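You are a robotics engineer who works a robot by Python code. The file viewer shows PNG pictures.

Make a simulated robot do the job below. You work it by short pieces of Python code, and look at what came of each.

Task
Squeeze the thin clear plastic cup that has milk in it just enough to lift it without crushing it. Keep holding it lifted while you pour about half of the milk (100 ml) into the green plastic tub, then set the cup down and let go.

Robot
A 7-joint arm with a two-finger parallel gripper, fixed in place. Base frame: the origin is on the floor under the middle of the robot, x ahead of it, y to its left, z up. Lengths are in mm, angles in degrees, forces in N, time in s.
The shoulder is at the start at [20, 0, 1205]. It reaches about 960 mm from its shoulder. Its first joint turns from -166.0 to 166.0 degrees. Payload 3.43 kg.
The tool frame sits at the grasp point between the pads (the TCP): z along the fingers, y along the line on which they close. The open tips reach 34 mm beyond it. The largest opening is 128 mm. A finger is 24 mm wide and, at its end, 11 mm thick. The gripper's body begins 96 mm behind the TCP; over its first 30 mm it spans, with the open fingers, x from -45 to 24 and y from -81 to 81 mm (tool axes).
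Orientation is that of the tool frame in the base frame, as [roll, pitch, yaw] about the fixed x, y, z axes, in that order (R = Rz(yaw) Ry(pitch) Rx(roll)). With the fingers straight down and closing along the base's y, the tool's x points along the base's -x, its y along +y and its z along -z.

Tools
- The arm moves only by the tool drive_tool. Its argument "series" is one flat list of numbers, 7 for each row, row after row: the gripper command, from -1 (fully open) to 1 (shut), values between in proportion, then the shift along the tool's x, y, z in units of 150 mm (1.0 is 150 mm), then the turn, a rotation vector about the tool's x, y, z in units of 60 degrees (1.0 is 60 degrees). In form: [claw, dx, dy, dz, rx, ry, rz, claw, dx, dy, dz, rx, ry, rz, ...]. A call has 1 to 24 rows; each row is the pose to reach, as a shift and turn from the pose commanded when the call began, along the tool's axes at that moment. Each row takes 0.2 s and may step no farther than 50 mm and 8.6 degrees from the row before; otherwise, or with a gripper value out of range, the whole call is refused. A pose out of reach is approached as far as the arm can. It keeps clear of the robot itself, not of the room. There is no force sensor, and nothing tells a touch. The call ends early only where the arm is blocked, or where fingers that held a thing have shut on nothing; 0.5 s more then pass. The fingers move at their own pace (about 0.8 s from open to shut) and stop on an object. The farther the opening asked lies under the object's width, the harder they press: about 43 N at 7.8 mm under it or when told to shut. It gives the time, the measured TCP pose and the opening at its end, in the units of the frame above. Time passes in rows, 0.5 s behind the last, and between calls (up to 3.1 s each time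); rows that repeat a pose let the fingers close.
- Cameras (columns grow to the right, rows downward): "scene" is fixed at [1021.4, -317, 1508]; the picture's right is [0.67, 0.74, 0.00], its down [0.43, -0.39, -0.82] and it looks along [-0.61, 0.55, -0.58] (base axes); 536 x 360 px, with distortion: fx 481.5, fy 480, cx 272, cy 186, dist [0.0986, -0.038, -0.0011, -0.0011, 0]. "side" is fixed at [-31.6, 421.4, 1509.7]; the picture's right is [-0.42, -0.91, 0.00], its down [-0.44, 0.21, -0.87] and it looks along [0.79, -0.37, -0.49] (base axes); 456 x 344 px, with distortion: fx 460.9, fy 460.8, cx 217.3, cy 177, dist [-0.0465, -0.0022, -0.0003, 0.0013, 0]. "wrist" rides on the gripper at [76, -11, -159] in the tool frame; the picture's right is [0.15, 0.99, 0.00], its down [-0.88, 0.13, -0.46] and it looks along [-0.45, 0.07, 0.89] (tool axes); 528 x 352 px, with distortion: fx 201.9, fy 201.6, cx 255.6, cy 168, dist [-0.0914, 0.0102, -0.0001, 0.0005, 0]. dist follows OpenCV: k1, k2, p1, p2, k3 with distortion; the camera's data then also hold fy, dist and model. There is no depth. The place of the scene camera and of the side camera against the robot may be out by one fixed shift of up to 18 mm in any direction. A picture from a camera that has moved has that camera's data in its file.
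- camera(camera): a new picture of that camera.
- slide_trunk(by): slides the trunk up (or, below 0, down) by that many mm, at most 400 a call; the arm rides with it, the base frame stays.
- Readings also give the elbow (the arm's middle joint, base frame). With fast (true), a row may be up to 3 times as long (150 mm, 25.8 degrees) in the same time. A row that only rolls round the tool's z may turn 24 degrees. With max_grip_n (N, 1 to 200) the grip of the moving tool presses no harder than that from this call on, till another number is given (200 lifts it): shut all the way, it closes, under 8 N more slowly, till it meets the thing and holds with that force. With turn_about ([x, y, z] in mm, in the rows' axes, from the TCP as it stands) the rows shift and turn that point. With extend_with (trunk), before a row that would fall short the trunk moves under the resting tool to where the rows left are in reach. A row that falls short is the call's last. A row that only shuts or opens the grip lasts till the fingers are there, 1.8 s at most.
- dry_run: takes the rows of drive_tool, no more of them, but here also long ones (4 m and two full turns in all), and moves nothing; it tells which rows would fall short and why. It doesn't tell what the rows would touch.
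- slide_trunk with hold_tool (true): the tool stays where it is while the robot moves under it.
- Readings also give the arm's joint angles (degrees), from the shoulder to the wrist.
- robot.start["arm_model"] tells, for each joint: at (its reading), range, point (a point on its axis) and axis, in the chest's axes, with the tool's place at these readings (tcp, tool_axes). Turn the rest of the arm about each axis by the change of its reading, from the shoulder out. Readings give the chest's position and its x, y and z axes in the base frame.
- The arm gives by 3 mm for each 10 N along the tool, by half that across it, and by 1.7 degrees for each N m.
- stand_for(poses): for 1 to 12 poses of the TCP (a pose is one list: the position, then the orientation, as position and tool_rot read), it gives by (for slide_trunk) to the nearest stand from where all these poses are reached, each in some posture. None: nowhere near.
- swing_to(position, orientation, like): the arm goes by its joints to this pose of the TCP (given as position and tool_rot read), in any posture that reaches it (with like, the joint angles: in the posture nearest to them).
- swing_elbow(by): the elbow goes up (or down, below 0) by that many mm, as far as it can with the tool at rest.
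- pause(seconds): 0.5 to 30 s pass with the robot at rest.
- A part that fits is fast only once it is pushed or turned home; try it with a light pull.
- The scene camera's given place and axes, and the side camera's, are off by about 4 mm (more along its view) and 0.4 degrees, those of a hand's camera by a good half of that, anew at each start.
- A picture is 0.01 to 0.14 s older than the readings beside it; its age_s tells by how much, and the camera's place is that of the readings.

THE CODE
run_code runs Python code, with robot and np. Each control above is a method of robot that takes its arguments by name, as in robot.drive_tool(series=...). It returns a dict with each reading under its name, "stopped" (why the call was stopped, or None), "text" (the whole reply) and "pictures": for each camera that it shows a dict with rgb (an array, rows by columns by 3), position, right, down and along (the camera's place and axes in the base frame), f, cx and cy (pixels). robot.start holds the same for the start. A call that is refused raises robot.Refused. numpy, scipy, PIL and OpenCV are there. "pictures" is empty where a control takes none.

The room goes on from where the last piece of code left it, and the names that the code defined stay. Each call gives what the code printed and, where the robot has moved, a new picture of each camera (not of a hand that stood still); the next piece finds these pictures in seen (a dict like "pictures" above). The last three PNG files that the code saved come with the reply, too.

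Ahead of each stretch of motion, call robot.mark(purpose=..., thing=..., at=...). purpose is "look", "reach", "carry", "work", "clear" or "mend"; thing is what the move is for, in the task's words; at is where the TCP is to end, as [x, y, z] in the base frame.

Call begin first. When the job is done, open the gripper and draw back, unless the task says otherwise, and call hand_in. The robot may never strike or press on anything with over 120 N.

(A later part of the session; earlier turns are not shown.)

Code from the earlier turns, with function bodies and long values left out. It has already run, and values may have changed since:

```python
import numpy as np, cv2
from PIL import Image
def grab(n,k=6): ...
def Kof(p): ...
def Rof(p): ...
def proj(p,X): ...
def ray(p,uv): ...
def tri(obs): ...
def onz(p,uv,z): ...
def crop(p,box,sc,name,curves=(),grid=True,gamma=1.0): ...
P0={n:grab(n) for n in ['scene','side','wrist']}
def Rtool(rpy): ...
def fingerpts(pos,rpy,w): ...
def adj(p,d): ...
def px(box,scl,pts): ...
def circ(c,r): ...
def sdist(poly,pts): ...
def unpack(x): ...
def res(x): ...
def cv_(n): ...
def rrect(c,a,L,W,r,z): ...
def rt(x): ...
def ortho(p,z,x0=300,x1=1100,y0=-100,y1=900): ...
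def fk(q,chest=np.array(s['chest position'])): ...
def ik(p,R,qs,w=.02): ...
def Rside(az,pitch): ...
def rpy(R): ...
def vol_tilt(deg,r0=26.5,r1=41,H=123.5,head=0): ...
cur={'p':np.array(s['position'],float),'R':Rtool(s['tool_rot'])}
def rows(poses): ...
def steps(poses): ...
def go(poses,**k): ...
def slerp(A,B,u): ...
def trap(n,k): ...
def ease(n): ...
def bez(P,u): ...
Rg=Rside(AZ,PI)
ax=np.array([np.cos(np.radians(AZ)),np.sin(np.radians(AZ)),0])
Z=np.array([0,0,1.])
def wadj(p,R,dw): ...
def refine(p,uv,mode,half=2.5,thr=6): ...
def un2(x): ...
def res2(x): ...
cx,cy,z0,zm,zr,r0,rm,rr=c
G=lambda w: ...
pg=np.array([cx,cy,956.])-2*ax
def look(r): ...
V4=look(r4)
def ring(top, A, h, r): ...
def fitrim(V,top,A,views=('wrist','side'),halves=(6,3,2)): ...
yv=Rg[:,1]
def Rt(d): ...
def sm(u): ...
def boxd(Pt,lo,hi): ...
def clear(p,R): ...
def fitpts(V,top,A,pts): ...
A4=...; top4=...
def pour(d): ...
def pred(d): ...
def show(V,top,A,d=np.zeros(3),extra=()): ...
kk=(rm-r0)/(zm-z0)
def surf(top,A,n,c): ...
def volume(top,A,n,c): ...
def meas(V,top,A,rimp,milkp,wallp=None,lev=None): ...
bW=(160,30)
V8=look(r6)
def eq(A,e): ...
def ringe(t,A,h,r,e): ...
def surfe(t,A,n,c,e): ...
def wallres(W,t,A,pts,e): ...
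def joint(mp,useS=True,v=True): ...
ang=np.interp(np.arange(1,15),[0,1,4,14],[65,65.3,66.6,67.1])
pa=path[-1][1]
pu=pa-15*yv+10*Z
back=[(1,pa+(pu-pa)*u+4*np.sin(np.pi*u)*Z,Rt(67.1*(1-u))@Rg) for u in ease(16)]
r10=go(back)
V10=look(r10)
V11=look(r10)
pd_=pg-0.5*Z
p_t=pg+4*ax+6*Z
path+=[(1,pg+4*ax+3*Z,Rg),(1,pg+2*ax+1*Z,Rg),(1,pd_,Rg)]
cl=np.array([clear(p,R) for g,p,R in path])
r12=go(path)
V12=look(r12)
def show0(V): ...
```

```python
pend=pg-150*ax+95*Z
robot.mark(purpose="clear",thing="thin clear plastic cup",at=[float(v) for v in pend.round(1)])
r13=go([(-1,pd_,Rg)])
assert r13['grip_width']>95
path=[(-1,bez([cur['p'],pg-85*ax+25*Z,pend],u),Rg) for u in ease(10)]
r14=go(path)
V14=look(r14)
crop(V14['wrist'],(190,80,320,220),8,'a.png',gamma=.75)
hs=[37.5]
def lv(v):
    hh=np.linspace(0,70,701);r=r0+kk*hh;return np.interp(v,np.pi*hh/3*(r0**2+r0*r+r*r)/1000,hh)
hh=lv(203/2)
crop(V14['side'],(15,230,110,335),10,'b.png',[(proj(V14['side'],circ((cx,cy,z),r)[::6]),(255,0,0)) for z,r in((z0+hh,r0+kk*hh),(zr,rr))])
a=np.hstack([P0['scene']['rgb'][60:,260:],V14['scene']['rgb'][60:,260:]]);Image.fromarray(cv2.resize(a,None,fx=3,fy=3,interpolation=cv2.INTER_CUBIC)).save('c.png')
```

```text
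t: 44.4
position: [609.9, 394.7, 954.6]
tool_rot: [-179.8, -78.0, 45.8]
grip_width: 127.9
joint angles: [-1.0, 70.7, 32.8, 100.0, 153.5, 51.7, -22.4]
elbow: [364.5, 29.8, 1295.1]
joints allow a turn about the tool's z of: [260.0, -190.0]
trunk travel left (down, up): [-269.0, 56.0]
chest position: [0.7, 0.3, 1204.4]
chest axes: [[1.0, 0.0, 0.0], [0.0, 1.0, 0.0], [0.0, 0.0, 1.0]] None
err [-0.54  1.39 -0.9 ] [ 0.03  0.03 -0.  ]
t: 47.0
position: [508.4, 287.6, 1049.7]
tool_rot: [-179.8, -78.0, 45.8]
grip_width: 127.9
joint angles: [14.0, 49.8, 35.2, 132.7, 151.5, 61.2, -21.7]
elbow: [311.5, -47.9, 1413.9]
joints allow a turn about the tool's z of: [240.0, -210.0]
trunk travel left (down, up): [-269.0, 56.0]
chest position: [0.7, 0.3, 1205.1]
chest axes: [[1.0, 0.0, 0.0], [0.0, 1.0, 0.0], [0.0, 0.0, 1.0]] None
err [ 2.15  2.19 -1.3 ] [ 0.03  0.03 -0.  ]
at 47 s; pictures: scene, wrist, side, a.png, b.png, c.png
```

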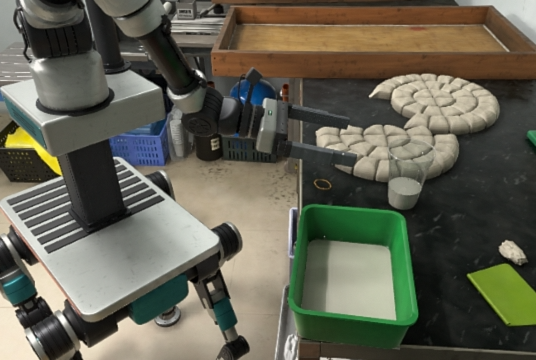

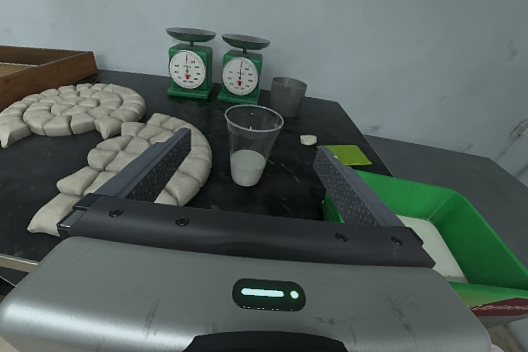

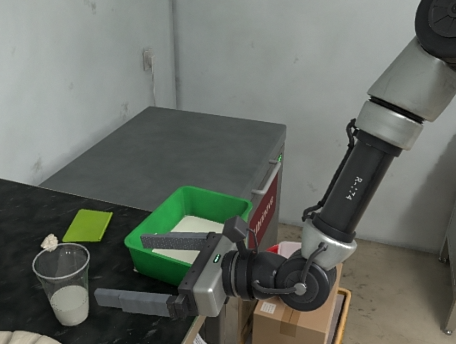

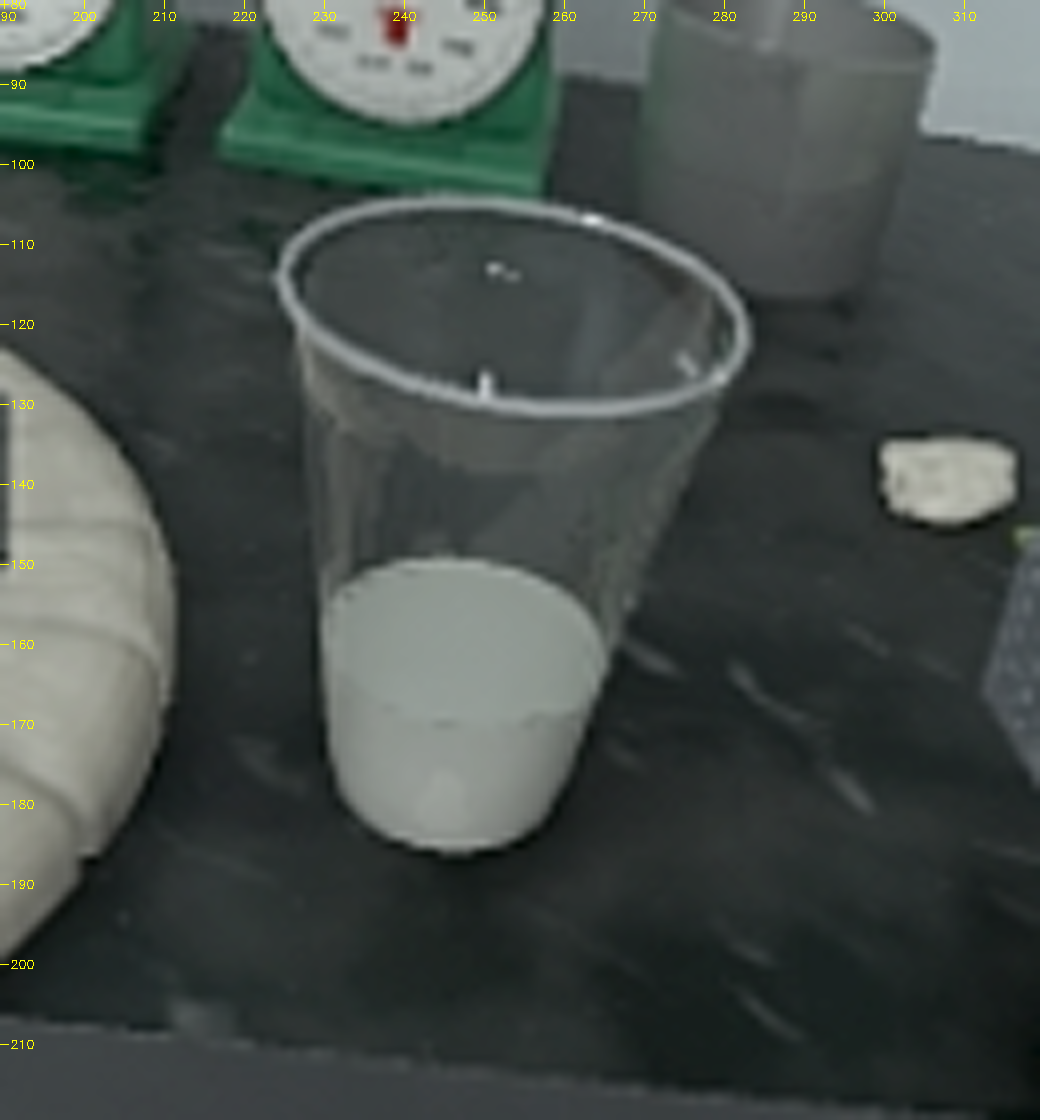

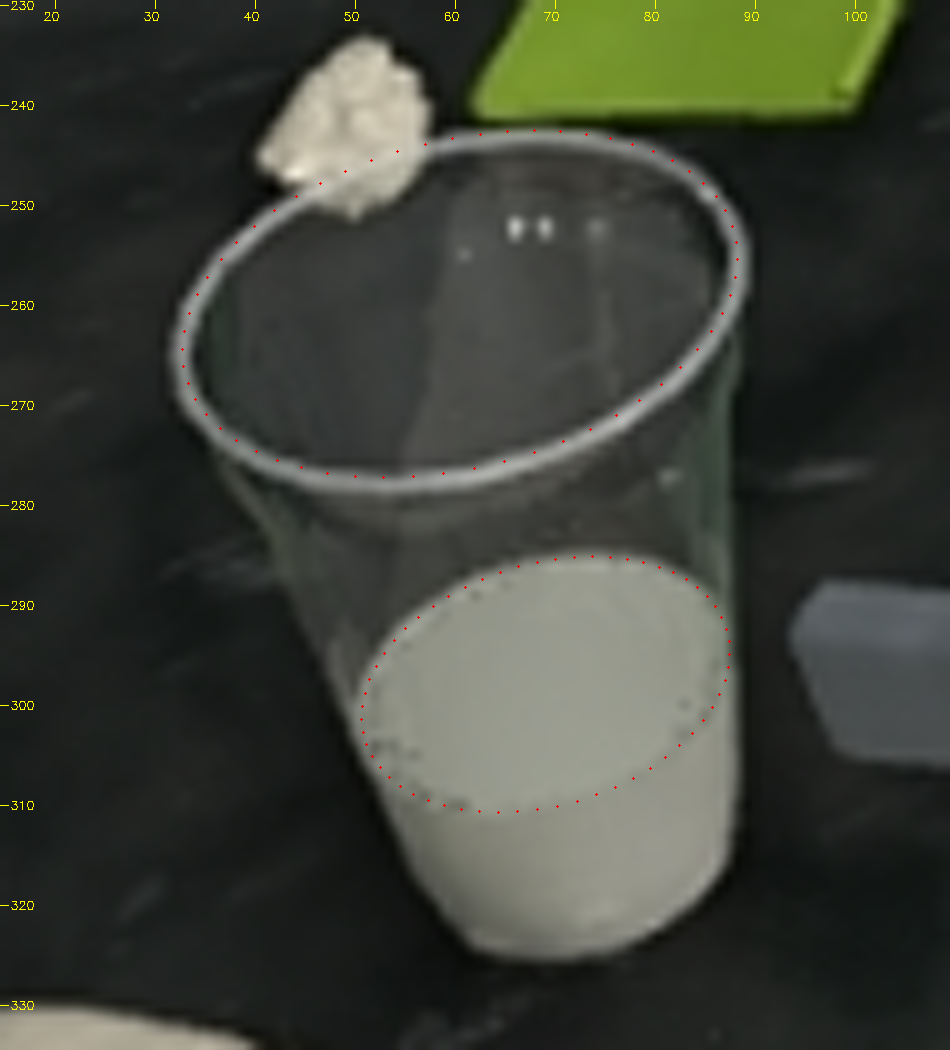

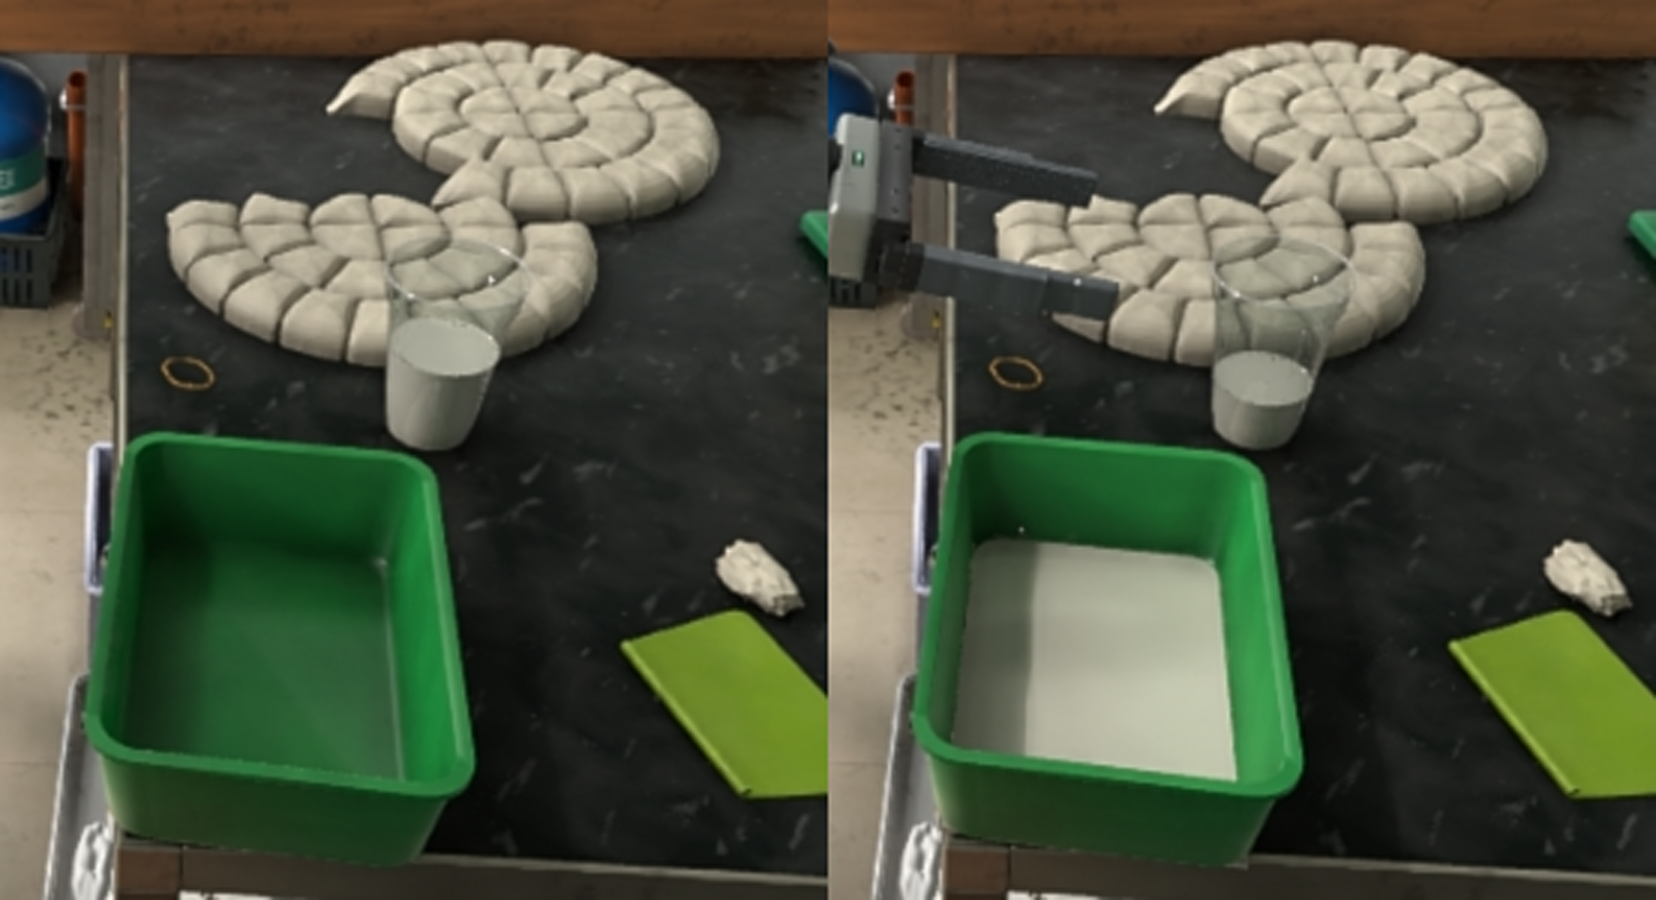

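Request:
hand_in()

```text
Handed in.
```

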